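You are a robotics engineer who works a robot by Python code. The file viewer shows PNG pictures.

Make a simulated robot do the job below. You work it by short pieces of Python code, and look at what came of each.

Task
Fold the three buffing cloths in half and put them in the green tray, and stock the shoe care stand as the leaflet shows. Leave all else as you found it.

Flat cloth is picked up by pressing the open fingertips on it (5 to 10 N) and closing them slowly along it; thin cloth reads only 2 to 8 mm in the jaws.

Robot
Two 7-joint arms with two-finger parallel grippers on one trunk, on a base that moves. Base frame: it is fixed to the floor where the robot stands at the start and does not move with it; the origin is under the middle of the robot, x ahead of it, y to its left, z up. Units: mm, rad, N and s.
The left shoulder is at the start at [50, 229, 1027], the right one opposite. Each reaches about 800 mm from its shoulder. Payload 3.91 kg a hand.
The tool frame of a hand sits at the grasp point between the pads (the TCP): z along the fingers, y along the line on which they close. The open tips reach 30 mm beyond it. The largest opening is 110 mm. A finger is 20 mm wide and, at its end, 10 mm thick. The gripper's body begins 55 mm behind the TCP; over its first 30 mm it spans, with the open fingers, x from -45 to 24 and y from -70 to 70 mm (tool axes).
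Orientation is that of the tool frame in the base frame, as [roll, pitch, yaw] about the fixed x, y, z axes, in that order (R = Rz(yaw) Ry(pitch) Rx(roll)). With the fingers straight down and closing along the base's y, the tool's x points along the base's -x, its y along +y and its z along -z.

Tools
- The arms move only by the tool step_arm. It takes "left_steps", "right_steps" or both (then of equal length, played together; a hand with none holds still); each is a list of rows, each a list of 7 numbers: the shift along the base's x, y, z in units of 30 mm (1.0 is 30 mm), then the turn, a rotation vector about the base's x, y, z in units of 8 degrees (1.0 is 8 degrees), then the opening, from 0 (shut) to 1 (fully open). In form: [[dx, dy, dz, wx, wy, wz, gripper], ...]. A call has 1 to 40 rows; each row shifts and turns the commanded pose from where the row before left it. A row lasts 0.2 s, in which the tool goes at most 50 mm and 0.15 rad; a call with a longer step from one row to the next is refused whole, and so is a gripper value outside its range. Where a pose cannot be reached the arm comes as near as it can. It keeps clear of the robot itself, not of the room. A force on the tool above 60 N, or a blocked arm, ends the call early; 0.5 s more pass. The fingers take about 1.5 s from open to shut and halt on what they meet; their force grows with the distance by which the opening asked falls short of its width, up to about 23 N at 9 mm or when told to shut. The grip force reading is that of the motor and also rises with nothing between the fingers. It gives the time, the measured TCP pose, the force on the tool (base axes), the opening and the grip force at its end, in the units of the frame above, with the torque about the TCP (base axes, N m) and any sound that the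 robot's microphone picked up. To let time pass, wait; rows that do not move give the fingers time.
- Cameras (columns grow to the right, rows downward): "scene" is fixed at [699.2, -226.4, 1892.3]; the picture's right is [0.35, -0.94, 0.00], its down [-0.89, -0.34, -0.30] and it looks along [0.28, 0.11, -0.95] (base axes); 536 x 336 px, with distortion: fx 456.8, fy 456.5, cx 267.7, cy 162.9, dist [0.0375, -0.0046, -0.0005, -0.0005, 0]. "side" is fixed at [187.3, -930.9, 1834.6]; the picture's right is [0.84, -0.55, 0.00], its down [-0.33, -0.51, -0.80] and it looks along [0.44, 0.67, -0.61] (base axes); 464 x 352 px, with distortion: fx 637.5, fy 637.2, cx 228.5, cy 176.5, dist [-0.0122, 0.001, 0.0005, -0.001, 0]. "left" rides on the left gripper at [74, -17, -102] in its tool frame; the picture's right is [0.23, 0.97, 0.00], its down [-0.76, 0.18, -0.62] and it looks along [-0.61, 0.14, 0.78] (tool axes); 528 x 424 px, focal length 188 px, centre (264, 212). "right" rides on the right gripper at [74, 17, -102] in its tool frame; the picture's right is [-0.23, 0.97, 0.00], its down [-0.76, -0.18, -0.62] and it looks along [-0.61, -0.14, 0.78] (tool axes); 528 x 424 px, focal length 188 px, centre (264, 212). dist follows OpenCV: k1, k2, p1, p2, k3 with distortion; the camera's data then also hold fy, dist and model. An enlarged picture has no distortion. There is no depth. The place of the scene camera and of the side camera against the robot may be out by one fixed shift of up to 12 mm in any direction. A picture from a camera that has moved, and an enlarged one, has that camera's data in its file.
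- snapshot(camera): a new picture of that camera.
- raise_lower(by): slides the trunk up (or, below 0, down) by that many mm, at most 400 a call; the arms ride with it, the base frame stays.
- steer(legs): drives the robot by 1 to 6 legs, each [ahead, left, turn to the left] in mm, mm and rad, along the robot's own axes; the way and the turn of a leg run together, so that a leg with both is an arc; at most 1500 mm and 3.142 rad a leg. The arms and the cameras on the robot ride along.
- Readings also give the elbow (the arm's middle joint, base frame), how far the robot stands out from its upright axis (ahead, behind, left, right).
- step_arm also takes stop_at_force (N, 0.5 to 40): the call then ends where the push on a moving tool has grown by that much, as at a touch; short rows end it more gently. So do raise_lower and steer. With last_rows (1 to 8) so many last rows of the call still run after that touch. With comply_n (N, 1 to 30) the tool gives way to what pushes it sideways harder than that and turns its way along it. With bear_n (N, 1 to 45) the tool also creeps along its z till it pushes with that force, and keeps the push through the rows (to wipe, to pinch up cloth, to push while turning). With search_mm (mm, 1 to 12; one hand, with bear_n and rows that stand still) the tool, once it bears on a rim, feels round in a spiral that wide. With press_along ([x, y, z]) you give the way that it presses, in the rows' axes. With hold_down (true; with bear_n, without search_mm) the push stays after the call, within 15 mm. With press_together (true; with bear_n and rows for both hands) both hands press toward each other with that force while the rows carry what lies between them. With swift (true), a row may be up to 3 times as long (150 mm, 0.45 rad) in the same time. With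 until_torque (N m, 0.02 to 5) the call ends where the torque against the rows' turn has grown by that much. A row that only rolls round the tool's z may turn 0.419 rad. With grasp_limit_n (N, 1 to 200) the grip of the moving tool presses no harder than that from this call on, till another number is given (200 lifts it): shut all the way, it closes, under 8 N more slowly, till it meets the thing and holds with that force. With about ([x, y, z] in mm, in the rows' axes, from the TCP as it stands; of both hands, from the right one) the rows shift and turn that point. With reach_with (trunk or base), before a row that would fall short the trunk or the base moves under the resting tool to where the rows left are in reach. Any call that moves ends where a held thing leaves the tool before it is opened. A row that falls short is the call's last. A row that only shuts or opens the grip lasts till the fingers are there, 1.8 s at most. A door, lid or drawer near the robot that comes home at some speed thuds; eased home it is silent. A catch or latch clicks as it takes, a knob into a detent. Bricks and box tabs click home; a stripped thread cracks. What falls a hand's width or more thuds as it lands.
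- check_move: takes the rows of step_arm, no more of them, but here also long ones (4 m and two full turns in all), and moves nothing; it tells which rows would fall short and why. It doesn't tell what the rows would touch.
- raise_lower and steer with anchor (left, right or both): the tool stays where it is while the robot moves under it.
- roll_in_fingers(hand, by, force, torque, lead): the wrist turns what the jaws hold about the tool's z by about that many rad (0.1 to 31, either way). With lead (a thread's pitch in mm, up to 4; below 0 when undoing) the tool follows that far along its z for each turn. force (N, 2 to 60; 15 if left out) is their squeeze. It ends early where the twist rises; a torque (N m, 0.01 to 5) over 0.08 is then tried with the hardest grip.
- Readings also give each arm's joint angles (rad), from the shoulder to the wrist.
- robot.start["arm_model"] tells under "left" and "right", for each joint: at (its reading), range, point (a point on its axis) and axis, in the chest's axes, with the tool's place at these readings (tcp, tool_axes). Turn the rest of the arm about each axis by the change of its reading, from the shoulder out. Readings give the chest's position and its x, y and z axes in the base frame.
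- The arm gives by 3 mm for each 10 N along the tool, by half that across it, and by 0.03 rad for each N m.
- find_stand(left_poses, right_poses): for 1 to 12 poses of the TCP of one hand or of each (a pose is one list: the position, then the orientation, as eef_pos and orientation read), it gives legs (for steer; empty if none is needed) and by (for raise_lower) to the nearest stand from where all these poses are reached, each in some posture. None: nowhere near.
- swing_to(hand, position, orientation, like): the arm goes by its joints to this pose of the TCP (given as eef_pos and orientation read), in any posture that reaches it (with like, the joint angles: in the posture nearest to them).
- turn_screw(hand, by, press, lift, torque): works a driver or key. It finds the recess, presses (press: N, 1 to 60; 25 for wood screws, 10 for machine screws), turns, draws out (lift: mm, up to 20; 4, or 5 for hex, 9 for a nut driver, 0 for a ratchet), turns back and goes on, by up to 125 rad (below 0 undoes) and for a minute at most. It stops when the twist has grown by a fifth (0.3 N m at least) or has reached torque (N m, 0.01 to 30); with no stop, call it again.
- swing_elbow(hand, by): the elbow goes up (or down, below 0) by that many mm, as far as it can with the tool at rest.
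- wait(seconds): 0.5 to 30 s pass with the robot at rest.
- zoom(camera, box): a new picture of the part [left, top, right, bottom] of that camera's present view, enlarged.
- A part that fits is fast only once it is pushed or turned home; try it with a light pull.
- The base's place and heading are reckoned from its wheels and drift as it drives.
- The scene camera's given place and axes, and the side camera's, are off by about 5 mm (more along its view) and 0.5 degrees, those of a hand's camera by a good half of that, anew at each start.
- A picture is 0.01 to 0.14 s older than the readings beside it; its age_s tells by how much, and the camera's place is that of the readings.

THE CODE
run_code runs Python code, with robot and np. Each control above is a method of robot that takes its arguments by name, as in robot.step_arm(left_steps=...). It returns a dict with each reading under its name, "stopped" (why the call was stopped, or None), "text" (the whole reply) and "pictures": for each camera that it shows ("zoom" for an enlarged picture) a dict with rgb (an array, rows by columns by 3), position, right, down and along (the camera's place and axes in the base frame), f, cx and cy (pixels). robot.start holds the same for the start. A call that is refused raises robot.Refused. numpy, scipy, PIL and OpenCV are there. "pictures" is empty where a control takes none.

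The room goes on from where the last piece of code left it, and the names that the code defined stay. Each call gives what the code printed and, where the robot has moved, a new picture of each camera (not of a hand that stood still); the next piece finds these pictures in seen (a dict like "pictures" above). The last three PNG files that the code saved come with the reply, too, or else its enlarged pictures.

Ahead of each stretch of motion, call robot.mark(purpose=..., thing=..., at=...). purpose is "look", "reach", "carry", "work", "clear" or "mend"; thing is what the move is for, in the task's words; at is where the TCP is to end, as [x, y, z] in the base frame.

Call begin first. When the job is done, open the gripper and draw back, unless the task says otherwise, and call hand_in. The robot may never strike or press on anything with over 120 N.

Request:
begin()

```text
The code runs in /workdir/runs/start0.
time_s: 0.0
left_eef_pos: [466.4, 62.5, 995.1]
left_orientation: [3.136, -0.007, 3.136]
left_ft_force: [0.0, 0.0, 0.0]
left_wrist_torque: [0.0, 0.0, 0.0]
left_width: 109.9
left_grip_force: 0.2
left_joint angles: [1.953, 0.368, -1.6, 1.484, -1.22, 1.716, -2.012]
left_elbow: [325.1, 321.9, 1136.9]
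right_eef_pos: [331.9, -252.2, 957.4]
right_orientation: [-3.133, -0.004, 3.14]
right_ft_force: [0.0, 0.0, 0.0]
right_wrist_torque: [0.0, 0.0, 0.0]
right_width: 109.9
right_grip_force: 0.2
right_joint angles: [2.105, 1.147, -1.721, 2.218, -1.192, 1.717, -2.058]
right_elbow: [176.9, -503.0, 1099.1]
trunk travel left (down, up): [-247.0, 256.0]
robot x, y, heading: [-2.4, -0.5, -0.0]
stands out: [510.0, 300.0, 380.0, 560.0]
chest position: [0.1, -0.0, 1027.1]
chest axes: [[1.0, 0.0, 0.0], [0.0, 1.0, 0.0], [0.0, 0.0, 1.0]]
at 0 s; pictures: scene, right, left, side
```

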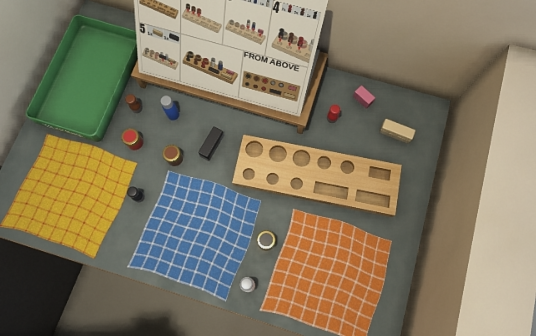

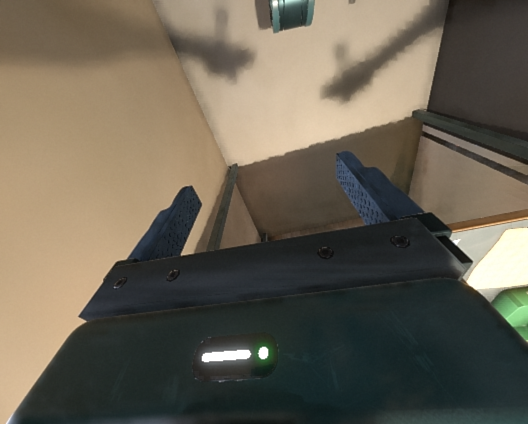

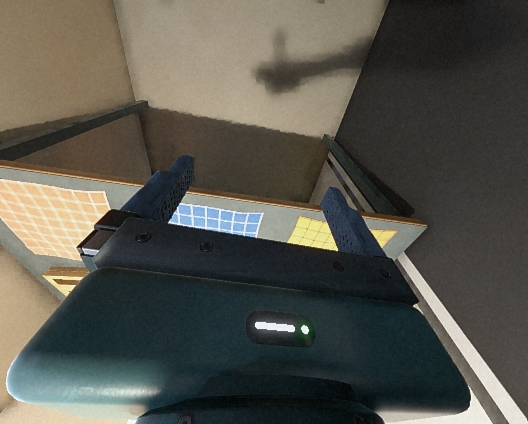

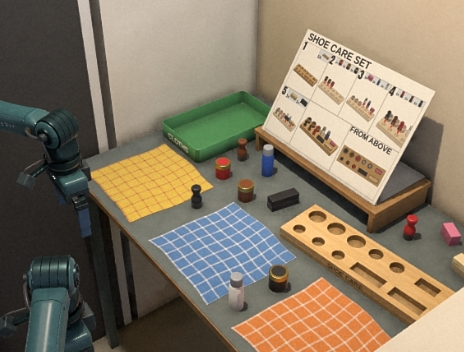

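```python
from PIL import Image
import json
print(robot.start.keys())
print({k:v for k,v in robot.start.items() if k not in ('pictures','text')})
def save(pic,name,scale=1):
    im=Image.fromarray(pic['rgb'])
    if scale!=1: im=im.resize((int(im.width*scale),int(im.height*scale)),Image.LANCZOS)
    im.save(name)
r=robot.zoom(camera='side',box=[255,20,445,210])
z=r['pictures']['zoom']; print(z['rgb'].shape,{k:v for k,v in z.items() if k!='rgb'})
save(z,'leaf_side.png')
r=robot.zoom(camera='scene',box=[125,0,335,130]); save(r['pictures']['zoom'],'leaf_scene.png')
print({k:v for k,v in robot.start['pictures']['scene'].items() if k!='rgb'})
```

```text
dict_keys(['stopped', 'text', 'time_s', 'left_eef_pos', 'left_orientation', 'left_ft_force', 'left_wrist_torque', 'left_width', 'left_grip_force', 'left_joint angles', 'left_elbow', 'right_eef_pos', 'right_orientation', 'right_ft_force', 'right_wrist_torque', 'right_width', 'right_grip_force', 'right_joint angles', 'right_elbow', 'trunk travel left (down, up)', 'robot x, y, heading', 'stands out', 'chest position', 'chest axes', 'pictures', 'arm_model'])
{'stopped': None, 'time_s': 0.0, 'left_eef_pos': [466.4, 62.5, 995.1], 'left_orientation': [3.136, -0.007, 3.136], 'left_ft_force': [0.0, 0.0, 0.0], 'left_wrist_torque': [0.0, 0.0, 0.0], 'left_width': 109.9, 'left_grip_force': 0.2, 'left_joint angles': [1.953, 0.368, -1.6, 1.484, -1.22, 1.716, -2.012], 'left_elbow': [325.1, 321.9, 1136.9], 'right_eef_pos': [331.9, -252.2, 957.4], 'right_orientation': [-3.133, -0.004, 3.14], 'right_ft_force': [0.0, 0.0, 0.0], 'right_wrist_torque': [0.0, 0.0, 0.0], 'right_width': 109.9, 'right_grip_force': 0.2, 'right_joint angles': [2.105, 1.147, -1.721, 2.218, -1.192, 1.717, -2.058], 'right_elbow': [176.9, -503.0, 1099.1], 'trunk travel left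 (down, up)': [-247.0, 256.0], 'robot x, y, heading': [-2.4, -0.5, -0.0], 'stands out': [510.0, 300.0, 380.0, 560.0], 'chest position': [0.1, -0.0, 1027.1], 'chest axes': [[1.0, 0.0, 0.0], [0.0, 1.0, 0.0], [0.0, 0.0, 1.0]], 'arm_model': {'left': {'at': [1.95355, 0.36792, -1.59977, 1.48318, -1.21946, 1.71636, -2.01184], 'range': [[-1.15192, 2.96706], [-0.40143, 2.56563], [-2.56563, 2.56563], [0.03491, 2.51327], [-2.86234, 2.86234], [-2.00713, 2.00713], [-3.00197, 3.00197]], 'point': [[50.0, 164.6, 0.0], [50.0, 229.0, 0.0], [130.5, 262.4, 32.4], [325.2, 321.8, 110.2], [382.1, 244.4, 130.1], [467.5, 61.3, 158.1], [467.1, 61.6, 103.1]], 'axis': [[0.0, -1.0, 0.0], [-0.3734, 0.0, 0.9277], [-0.8656, -0.3596, -0.3484], [0.3636, 0.0271, -0.9312], [-0.4187, 0.8977, -0.1374], [0.9065, 0.4222, -0.0035], [0.0064, -0.0056, 1.0]], 'slides': [False, False, False, False, False, False, False], 'tcp': [466.2, 62.4, -31.9], 'tool_axes': [[-1.0, 0.0051, 0.0065], [0.0051, 1.0, 0.0055], [-0.0064, 0.0056, -1.0]]}, 'right': {'at': [2.10539, 1.14598, -1.72002, 2.21779, -1.19171, 1.71758, -2.05844], 'range': [[-1.15192, 2.96706], [-0.40143, 2.56563], [-2.56563, 2.56563], [0.03491, 2.51327], [-2.86234, 2.86234], [-2.00713, 2.00713], [-3.00197, 3.00197]], 'point': [[50.0, -164.6, 0.0], [50.0, -229.0, 0.0], [83.0, -313.7, 19.5], [177.0, -503.3, 71.7], [237.5, -429.0, 92.3], [332.4, -250.6, 120.3], [332.2, -251.0, 65.3]], 'axis': [[0.0, -1.0, 0.0], [0.5095, 0.0, -0.8605], [0.3546, -0.9111, 0.21], [-0.3872, 0.0613, 0.92], [0.4652, 0.8744, 0.1376], [-0.8828, 0.4698, -0.0005], [-0.0036, -0.0079, -1.0]], 'slides': [False, False, False, False, False, False, False], 'tcp': [331.8, -252.1, -69.7], 'tool_axes': [[-1.0, 0.0014, 0.0036], [0.0014, 1.0, -0.0079], [-0.0036, -0.0079, -1.0]]}}}
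(354, 464, 3) {'position': array([ 187.3, -930.9, 1834.6]), 'right': array([ 0.8356, -0.5493,  0.    ]), 'down': array([-0.3324, -0.5057, -0.7961]), 'along': array([ 0.4373,  0.6653, -0.6051]), 'f': 1184.9, 'cx': 23.3, 'cy': 291.9, 'age_s': 0.051}
{'position': array([ 699.2, -226.4, 1892.3]), 'right': array([ 0.3529, -0.9356,  0.    ]), 'down': array([-0.8932, -0.3369, -0.2978]), 'along': array([ 0.2787,  0.1051, -0.9546]), 'f': 456.8, 'cx': 267.7, 'cy': 162.9, 'fy': 456.5, 'dist': array([ 0.0375, -0.0046, -0.0005, -0.0005,  0.    ]), 'model': 'radial', 'age_s': 0.044}
at 0 s; pictures: leaf_side.png, leaf_scene.png
```

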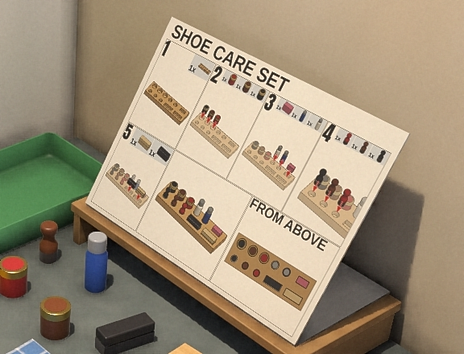

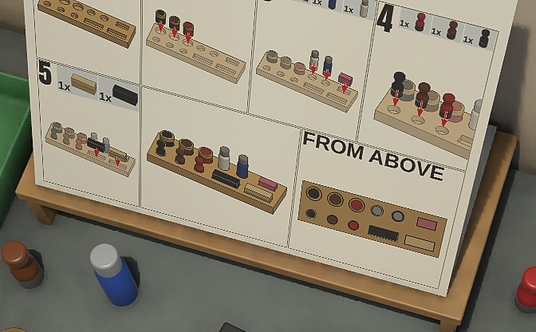

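```python
def zm(cam,box,name=None,scale=2):
    z=robot.zoom(camera=cam,box=box)['pictures']['zoom']
    if name: save(z,name,scale)
    return z
zm('scene',[238,48,312,106],'a.png'); zm('scene',[176,35,250,93],'b.png'); zm('scene',[222,0,322,62],'c.png')
```

```text
at 0 s; pictures: a.png, b.png, c.png
```

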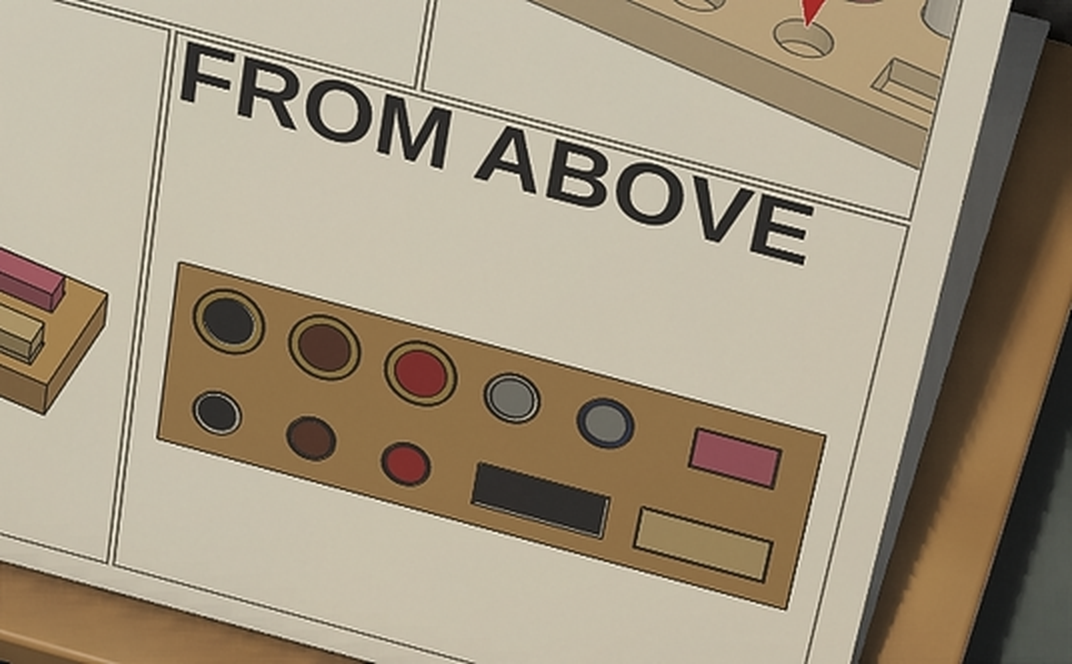

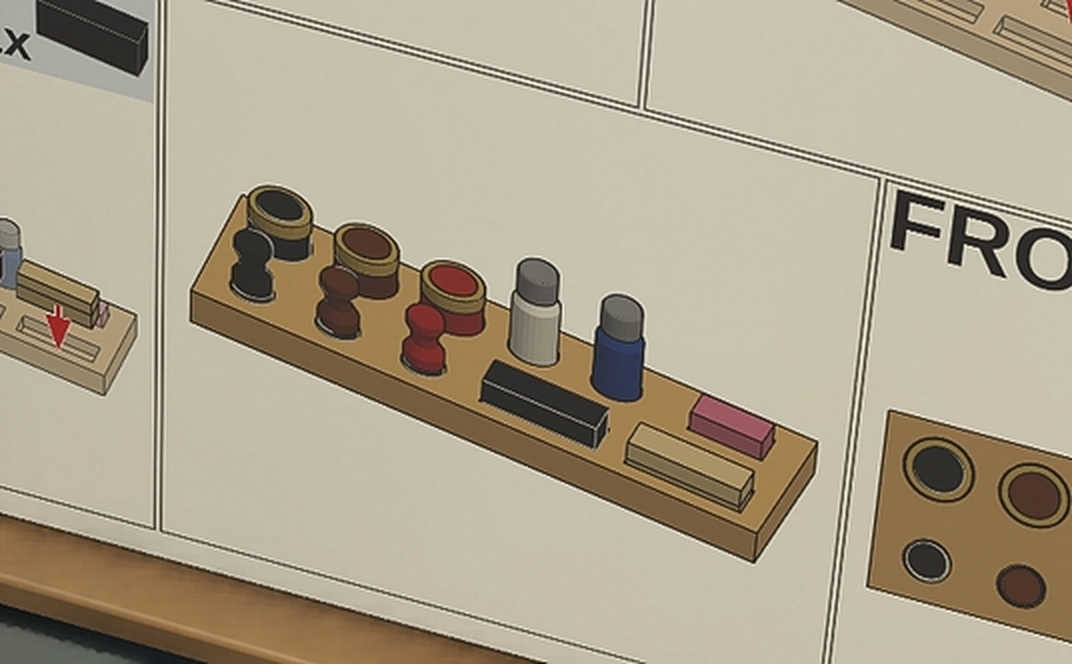

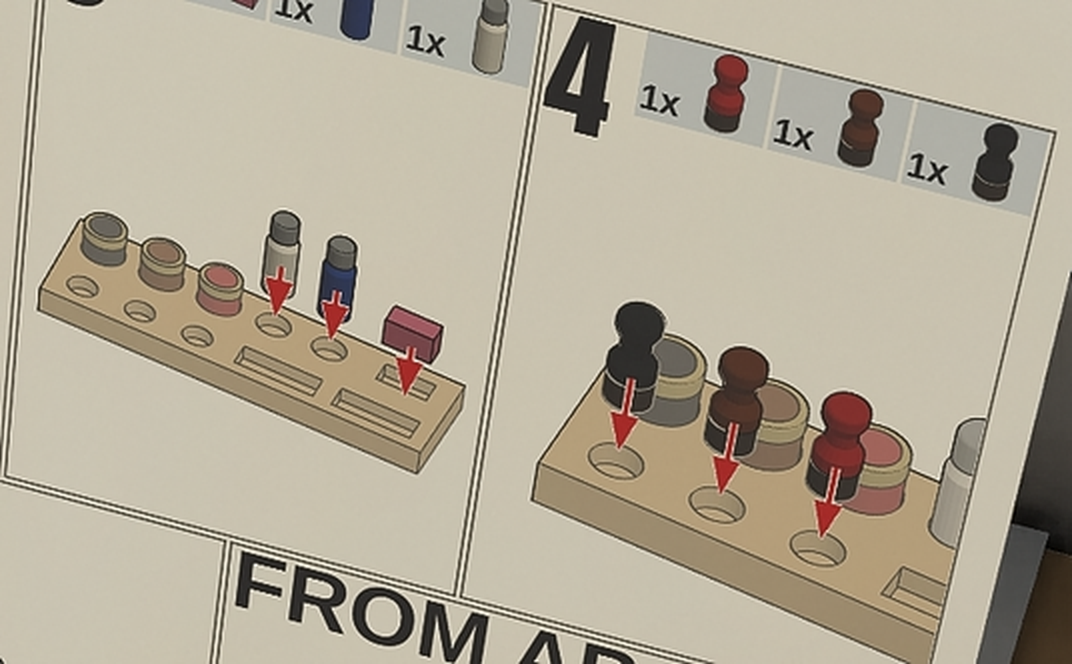

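```python
zm('scene',[130,0,230,70],'a.png'); zm('side',[295,35,375,110],'b.png'); zm('side',[345,55,435,130],'c.png')
```

```text
at 0 s; pictures: a.png, b.png, c.png
```

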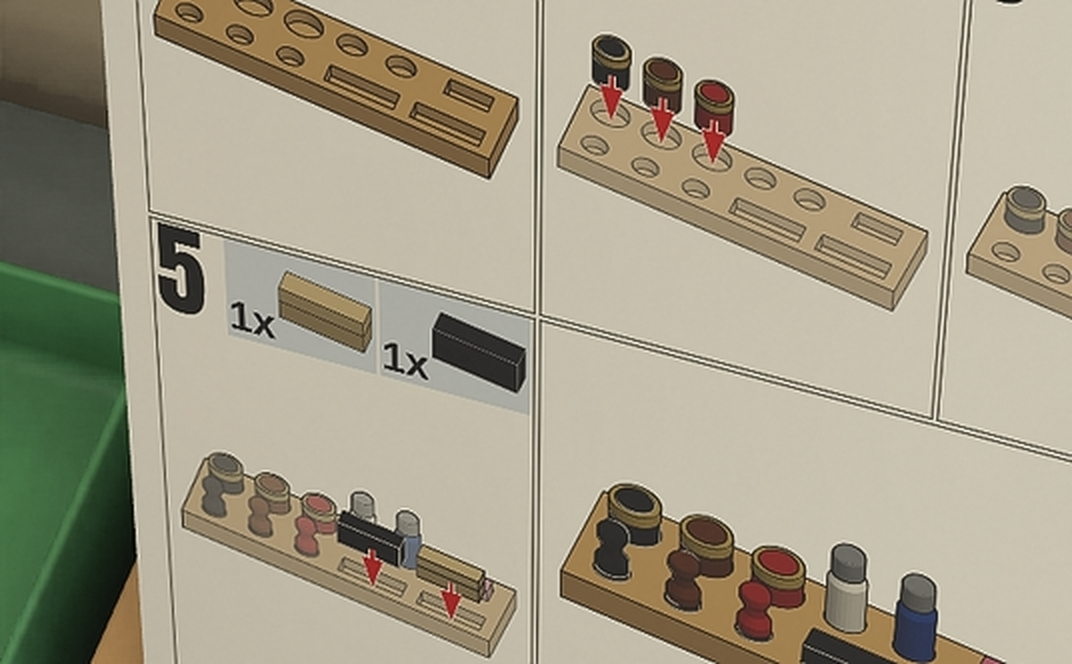

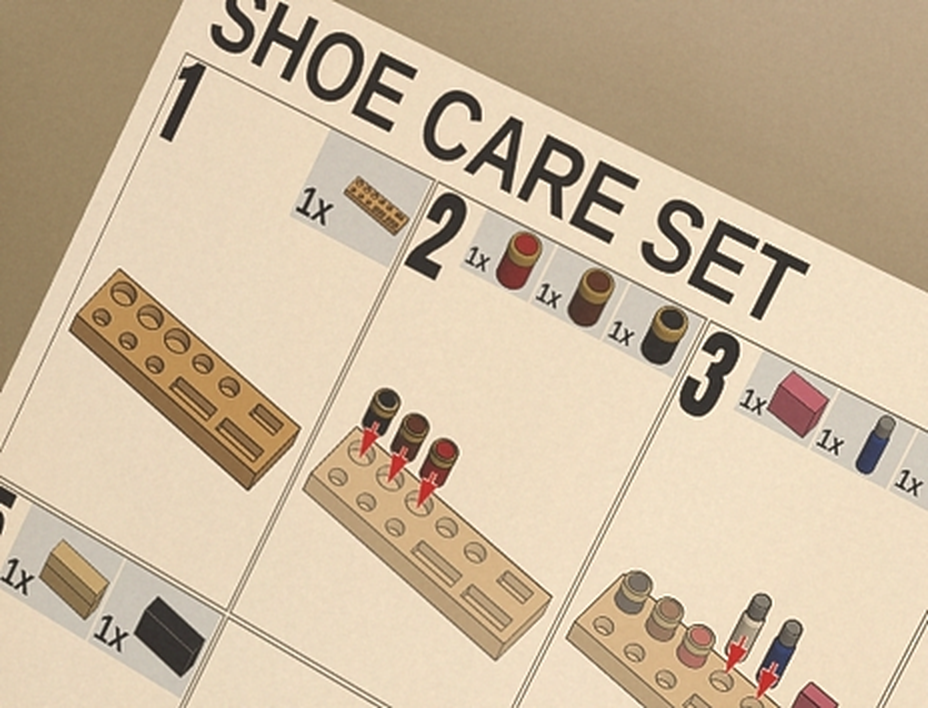

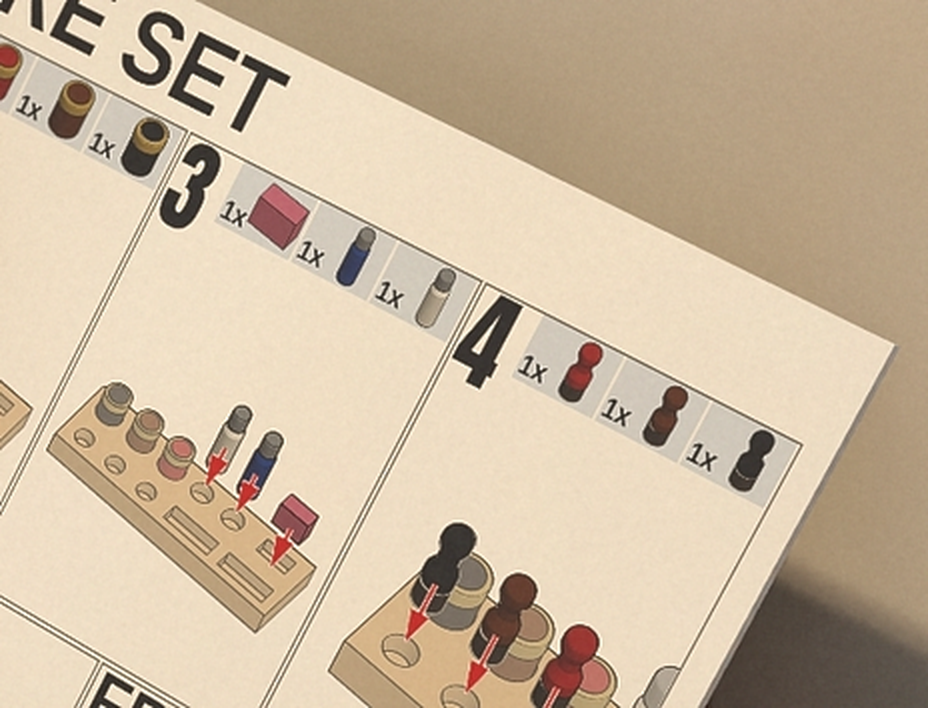

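```python
Z={}
Z['s1']=zm('scene',[110,80,240,210],'a.png'); Z['s2']=zm('scene',[225,75,425,220],'b.png'); Z['s3']=zm('scene',[215,215,310,305],'c.png')
```

```text
at 0 s; pictures: a.png, b.png, c.png
```

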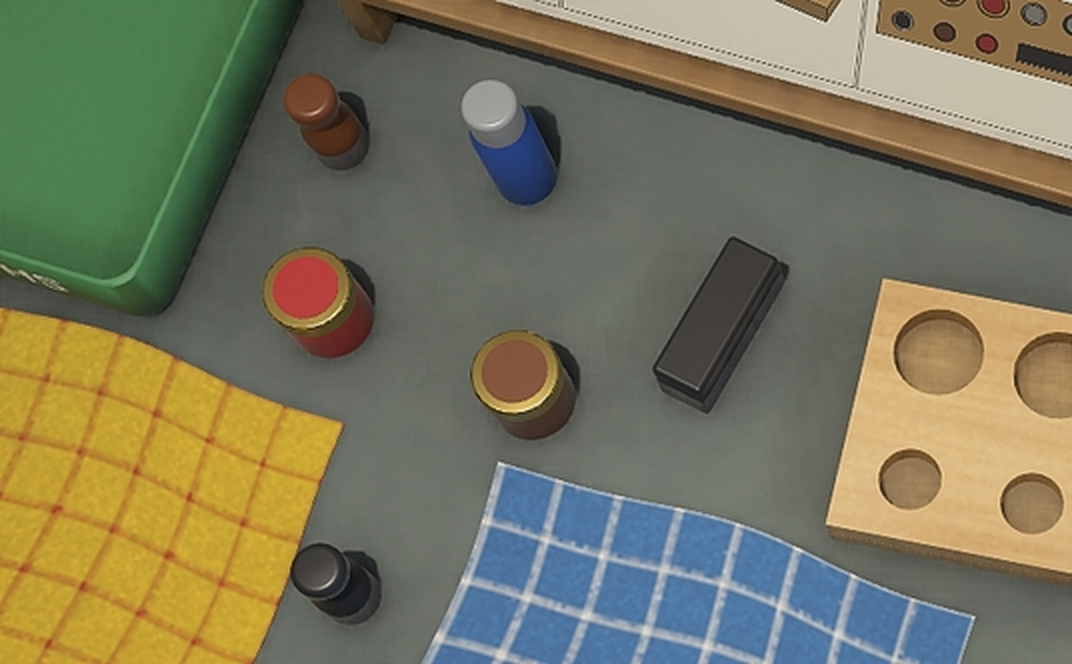

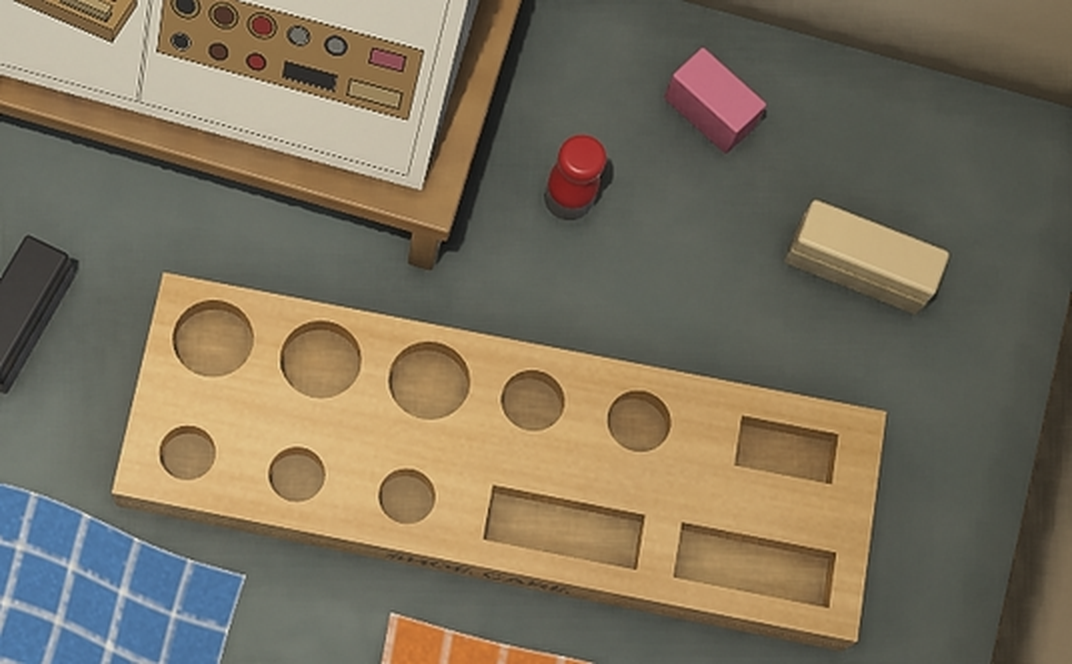

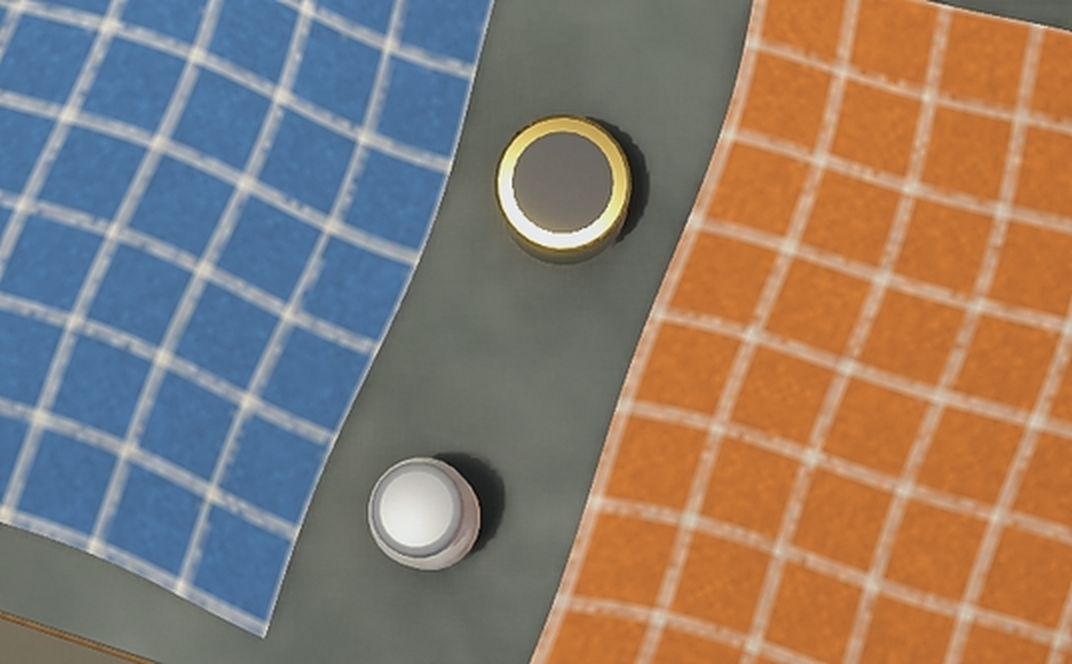

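```python
Z['d1']=zm('side',[180,125,310,225],'a.png'); Z['d2']=zm('side',[274,190,464,335],'b.png'); Z['d3']=zm('side',[210,250,310,325],'c.png')
```

```text
at 0 s; pictures: a.png, b.png, c.png
```

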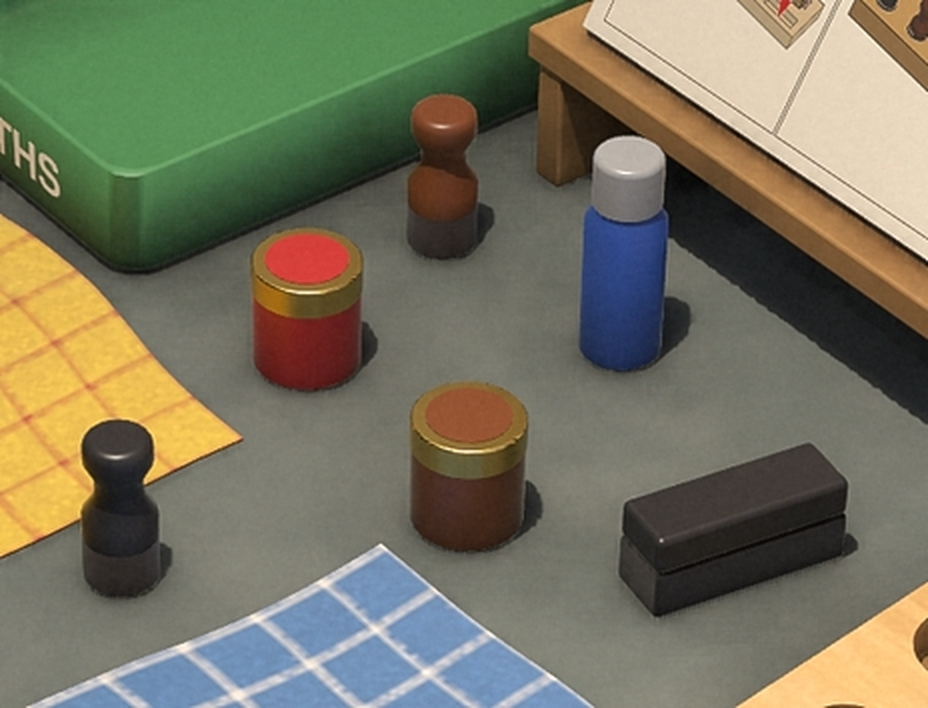

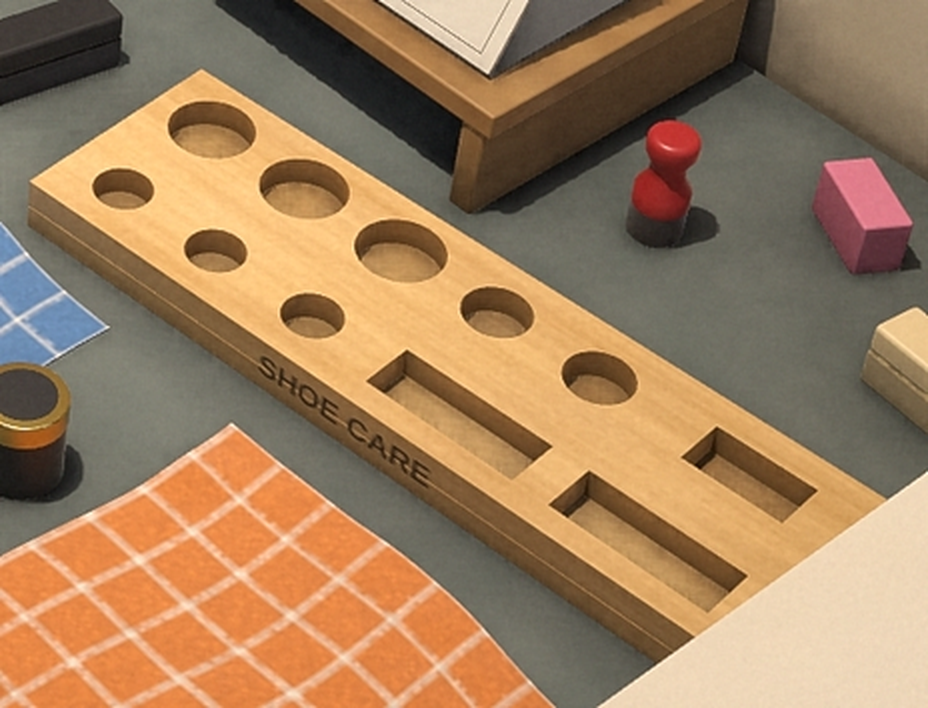

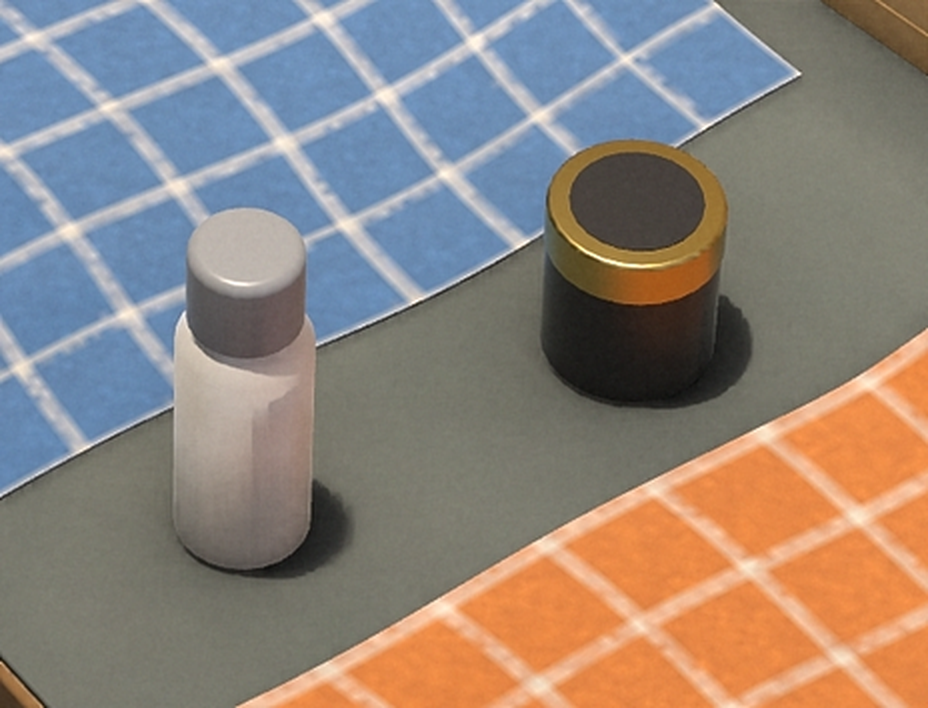

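```python
import cv2
from scipy.spatial.transform import Rotation as Rot
np.set_printoptions(precision=1,suppress=True,linewidth=160)
def ray(p,u,v,s=1):
    if s!=1: u=(u+0.5)/s-0.5; v=(v+0.5)/s-0.5
    fx=p['f']; fy=p.get('fy',fx)
    x=(u-p['cx'])/fx; y=(v-p['cy'])/fy
    if 'dist' in p and p['dist'] is not None:
        K=np.array([[fx,0,p['cx']],[0,fy,p['cy']],[0,0,1]])
        x,y=cv2.undistortPoints(np.array([[[u,v]]],float),K,np.array(p['dist'],float))[0,0]
    d=np.array(p['along'])+x*np.array(p['right'])+y*np.array(p['down'])
    return np.array(p['position'],float),d/np.linalg.norm(d)
def onz(p,u,v,z,s=1):
    o,d=ray(p,u,v,s); return o+d*(z-o[2])/d[2]
def tri(*rays):
    A=np.zeros((3,3));b=np.zeros(3)
    for o,d in rays:
        M=np.eye(3)-np.outer(d,d);A+=M;b+=M@o
    X=np.linalg.solve(A,b)
    return X,[round(float(np.linalg.norm(np.cross(X-o,d))),1) for o,d in rays]
def proj(p,X,s=1):
    X=np.atleast_2d(np.array(X,float))-np.array(p['position'])
    c=np.stack([X@np.array(p['right']),X@np.array(p['down']),X@np.array(p['along'])],1)
    x=c[:,0]/c[:,2];y=c[:,1]/c[:,2]
    if 'dist' in p and p['dist'] is not None:
        k1,k2,p1,p2,k3=p['dist'];r2=x*x+y*y;g=1+k1*r2+k2*r2**2+k3*r2**3
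        x,y=x*g+2*p1*x*y+p2*(r2+2*x*x),y*g+p1*(r2+2*y*y)+2*p2*x*y
    uv=np.stack([p['cx']+p['f']*x,p['cy']+p.get('fy',p['f'])*y],1)
    return (uv+0.5)*s-0.5
pairs={
'redtin':('s1',306,287,'d1',307,258),
'browntin':('s1',514,370,'d1',470,414),
'blue':('s1',489,104,'d1',629,156),
'browndaub':('s1',310,97,'d1',444,112),
'blackdaub':('s1',319,569,'d1',117,438),
'yellowcorner':('s1',343,423,'d1',242,439),
'bluecornerFL':('s1',499,462,'d1',382,544),
'blacktin':('s3',562,181,'d3',637,201),
'white':('s3',414,507,'d3',246,246),
'bluecornerFR':('s2',245,575,'d2',108,327),
'orangeFL':('s2',392,613,'d2',233,424),
'standFL':('s2',163,273,'d2',201,69),
'standNL':('s2',112,492,'d2',30,181),
'h1':('s2',213,338,'d2',212,129),
'h2':('s2',321,359,'d2',305,188),
'h3':('s2',429,380,'d2',401,250),
'h4':('s2',533,400,'d2',496,311),
'h5':('s2',639,421,'d2',600,377),
'g1':('s2',187,452,'d2',123,189),
'g2':('s2',297,474,'d2',216,250),
'g3':('s2',407,496,'d2',312,315),
'reddaub':('s2',582,156,'d2',674,137),
'pinkA':('s2',703,47,'d2',870,158),
'pinkB':('s2',766,104,'d2',912,225),
'brushblk':('s1',733,237,'d1',808,444),
'slot1':('s2',494,485,'d2',407,350),
'slot3':('s2',741,416,'d2',718,427),
}
T={}
for k,(a,u,v,b,u2,v2) in pairs.items():
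    X,e=tri(ray(Z[a],u,v,2),ray(Z[b],u2,v2,2)); T[k]=X; print(k,X,e)
Z['s4']=zm('scene',[0,0,230,145],'a.png'); Z['s5']=zm('scene',[0,125,280,305],'b.png'); Z['s6']=zm('scene',[230,190,450,336],'c.png')
```

```text
redtin [949.2 241.8 822.8] [7.9, 7.9]
browntin [946.4 128.7 822.3] [7.4, 7.4]
blue [1055.   181.4  865.7] [7.6, 7.6]
browndaub [1036.7  277.2  838.1] [8.1, 8.1]
blackdaub [821.3 168.7 838. ] [8.0, 8.0]
yellowcorner [901.6 214.1 773.4] [8.0, 8.0]
bluecornerFL [910.4 131.6 774.9] [7.8, 7.8]
blacktin [ 830.  -166.8  820. ] [6.8, 6.8]
white [ 720.1 -162.4  863. ] [6.4, 6.4]
bluecornerFR [ 921.2 -118.5  774.3] [7.5, 7.5]
orangeFL [ 930.1 -200.9  774.2] [7.0, 7.0]
standFL [1058.9  -17.8  804.4] [7.4, 7.4]
standNL [932.8 -38.  803. ] [7.4, 7.4]
h1 [1033.3  -57.5  804.1] [7.3, 7.3]
h2 [1042.9 -117.5  804.4] [7.1, 7.1]
h3 [1052.4 -176.8  804.1] [7.1, 7.1]
h4 [1061.2 -233.5  804.7] [7.3, 7.3]
h5 [1070.7 -291.3  804.4] [6.8, 6.8]
g1 [967.9 -67.7 802.8] [7.3, 7.3]
g2 [ 977.2 -127.9  804. ] [7.1, 7.1]
g3 [ 986.5 -187.5  804. ] [7.2, 7.2]
reddaub [1192.3 -213.8  837.5] [7.2, 7.2]
pinkA [1294.9 -256.8  806.7] [8.1, 8.1]
pinkB [1274.1 -301.   805.6] [7.8, 7.8]
brushblk [1051.    59.9  809.3] [8.2, 8.2]
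slot1 [1008.8 -229.1  803.6] [7.3, 7.3]
slot3 [1093.6 -342.6  803. ] [6.5, 6.5]
at 0 s; pictures: a.png, b.png, c.png
```

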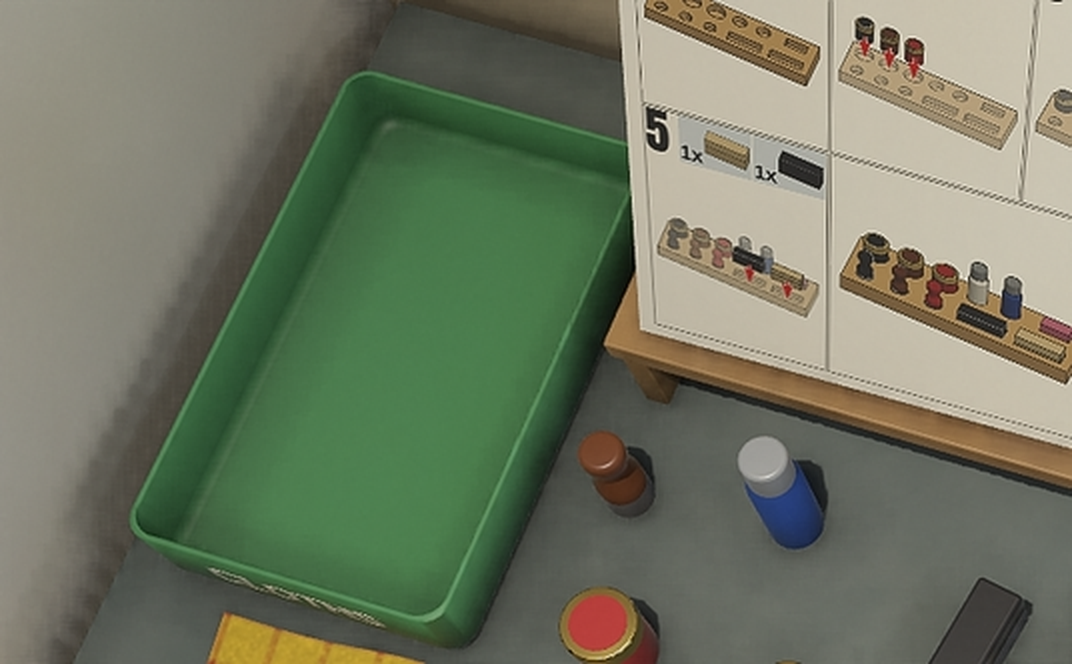

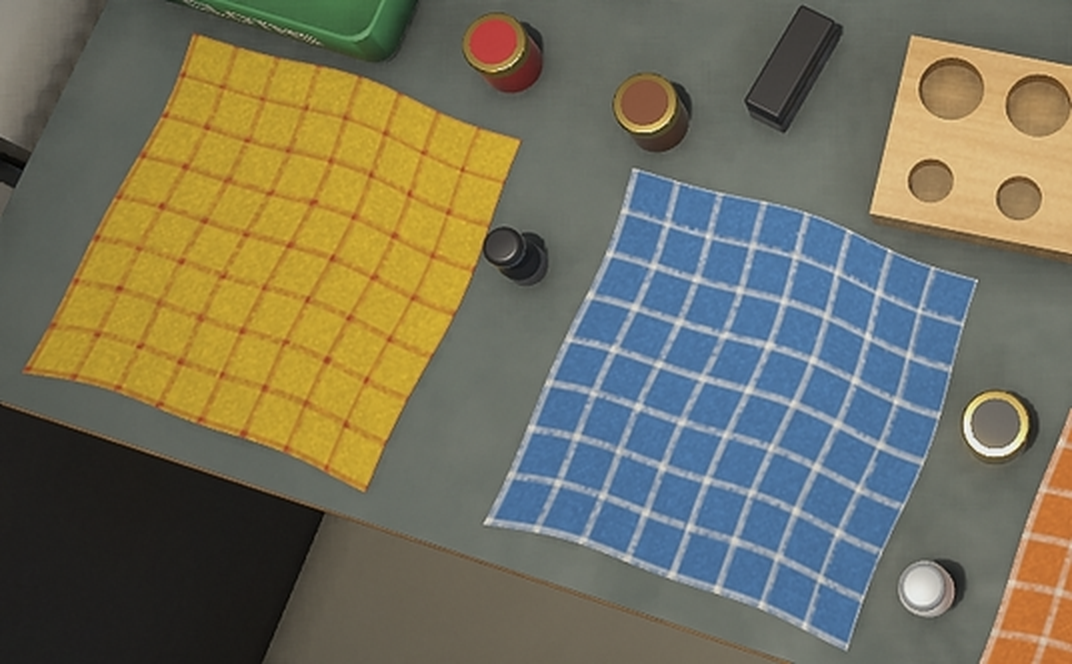

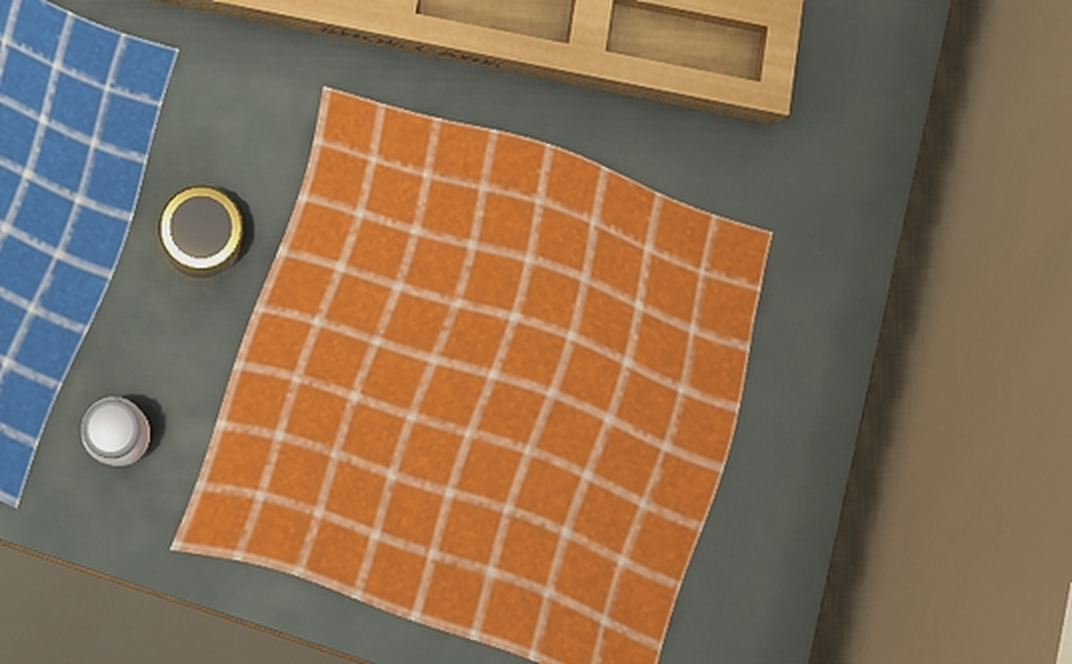

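```python
zt=773
def P(k,u,v,z=zt): return onz(Z[k],u,v,z,2)
print('yellow',[P('s5',*q) for q in [(194,34),(521,141),(366,491),(23,371)]])
print('blue',[P('s5',*q) for q in [(633,168),(978,280),(849,650),(484,523)]])
print('orange',[P('s6',*q) for q in [(324,87),(772,233),(170,549)]])
print('tray rim',[P('s4',*q,z=823) for q in [(352,70),(128,530),(445,625),(628,143)]])
print('table near edge',P('s5',0,403),P('s5',790,662), 'left edge',P('s5',100,0),P('s5',0,215),P('s4',400,3),'right edge',P('s6',950,0),P('s6',810,660),P('s2',1070,105))
print('stand',[P('s2',*q,z=804) for q in [(163,273),(886,411),(857,641),(112,492)]])
print('tanbrush',[P('s2',*q,z=809) for q in [(814,199),(950,252),(932,296),(796,243)]])
sc=robot.start['pictures']['scene']; sd=robot.start['pictures']['side']
print('leaflet bench',tri(ray(Z['s2'],448,237,2),ray(Z['d2'],493,118,2)), tri(ray(Z['s4'],606,346,2),ray(Z['d1'],529,30,2)))
print('leaflet corner',tri(ray(Z['s2'],422,189,2),ray(Z['d2'],489,74,2)))
Z['d4']=zm('side',[70,70,290,240],'a.png'); Z['d5']=zm('side',[0,90,330,352],'b.png'); save(sc,'c.png',2)
```

```text
yellow [array([897.8, 460.2, 773. ]), array([907.7, 209. , 773. ]), array([655.3, 200.2, 773. ]), array([645.2, 450.1, 773. ])]
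blue [array([917.3, 128.1, 773. ]), array([ 927.6, -123.3,  773. ]), array([ 674.6, -132.2,  773. ]), array([664. , 119.2, 773. ])]
orange [array([ 936. , -204.5,  773. ]), array([ 945.9, -454.9,  773. ]), array([ 682.6, -211.8,  773. ])]
tray rim [array([1220.1,  526.5,  823. ]), array([913.1, 503.4, 823. ]), array([924.7, 314.3, 823. ]), array([1232.8,  351.6,  823. ])]
table near edge [621.1 453.4 773. ] [ 654.6 -100.   773. ] left edge [897.1 535.5 773. ] [733.6 520.1 773. ] [1298.8  556.5  773. ] right edge [1103.9 -511.3  773. ] [ 746.6 -532.1  773. ] [1361.4 -474.8  773. ]
stand [array([1065.4,  -21.7,  804. ]), array([1129.6, -419.4,  804. ]), array([1001.9, -439.5,  804. ]), array([938.7, -42.4, 804. ])]
tanbrush [array([1233.3, -347.1,  809. ]), array([1229.4, -426.6,  809. ]), array([1200.7, -424.2,  809. ]), array([1204.4, -345.2,  809. ])]
leaflet bench (array([1118.5, -161.8,  846.6]), [6.4, 6.4]) (array([1093.6,  300. ,  844. ]), [8.1, 8.1])
leaflet corner (array([1137.5, -139.4,  850.5]), [7.2, 7.2])
at 0 s; pictures: a.png, b.png, c.png
```

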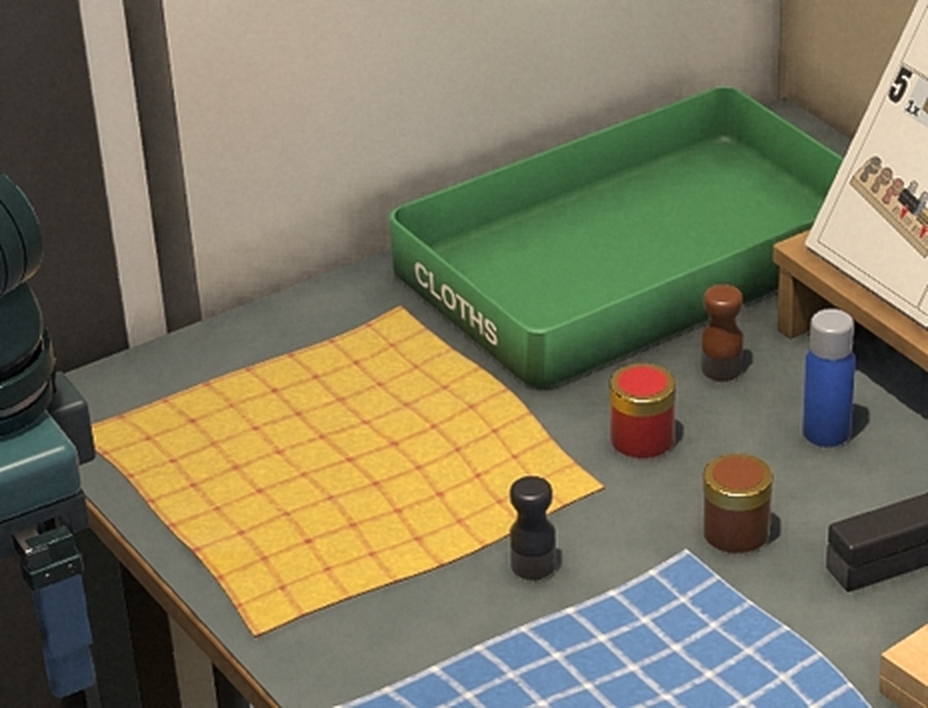

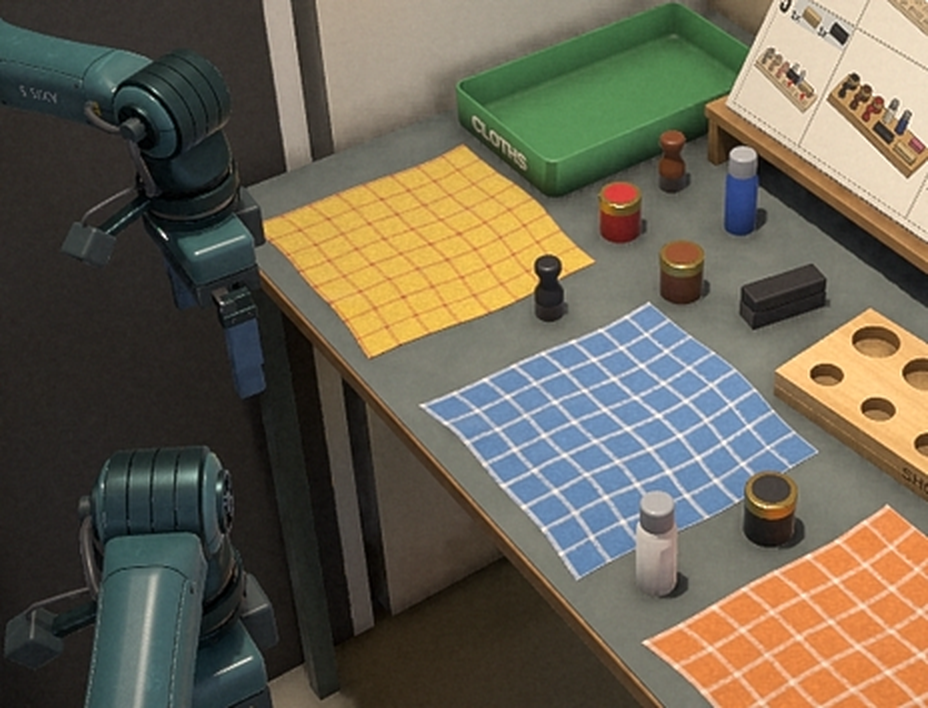

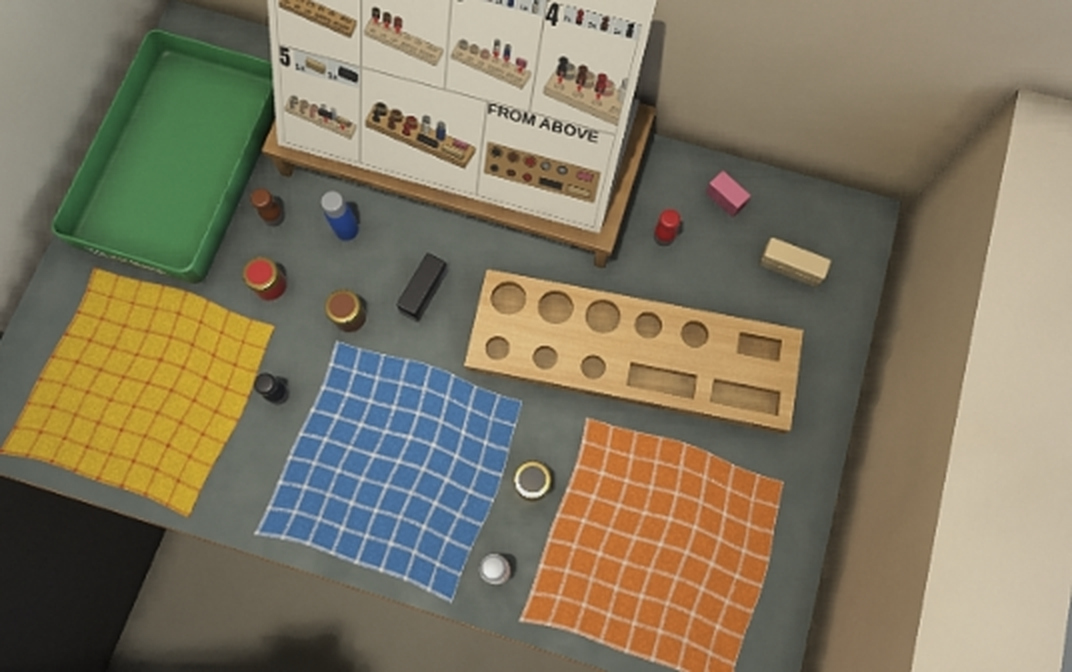

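```python
L0=robot.start['pictures']['left']; R0=robot.start['pictures']['right']
save(R0,'a.png',2); save(L0,'b.png',2)
# right wall top edge line: planes from two cameras
def plane(r1,r2):
    n=np.cross(r1[1],r2[1]); return n/np.linalg.norm(n), r1[0]
n1,o1=plane(ray(Z['d2'],928,475,2),ray(Z['d2'],597,708,2))
for q in [(1017,92),(915,670)]:
    o,d=ray(sc,*q,2); t=((o1-o)@n1)/(d@n1); print('right wall top',o+t*d)
zl=zm('side',[270,0,464,150]); 
print('leaflet top left', )
print(robot.find_stand(right_poses=[[1290,-280,800,np.pi,0,np.pi]]))
print(robot.find_stand(right_poses=[[1290,-280,800,np.pi,0.6,np.pi]]))
print(robot.find_stand(left_poses=[[1190,420,810,np.pi,0,np.pi]]))
print(robot.find_stand(left_poses=[[1190,420,810,np.pi,0,np.pi]],right_poses=[[960,420,810,np.pi,0,np.pi]]))
save(sd,'c.png',2)
```

```text
right wall top [1360.4 -511.1 1048.5]
right wall top [ 770.7 -545.6 1052.3]
leaflet top left
{'stopped': None, 'text': 'legs: None\nby: None', 'legs': None, 'by': None, 'pictures': {}}
{'stopped': None, 'text': 'legs: [[450.0, -225.0, 0.0], [0.0, 0.0, 1.571]]\nby: 0.0', 'legs': [[450.0, -225.0, 0.0], [0.0, 0.0, 1.571]], 'by': 0.0, 'pictures': {}}
{'stopped': None, 'text': 'legs: None\nby: None', 'legs': None, 'by': None, 'pictures': {}}
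{'stopped': None, 'text': 'legs: None\nby: None', 'legs': None, 'by': None, 'pictures': {}}
at 0 s; pictures: scene, side, a.png, b.png, c.png
```

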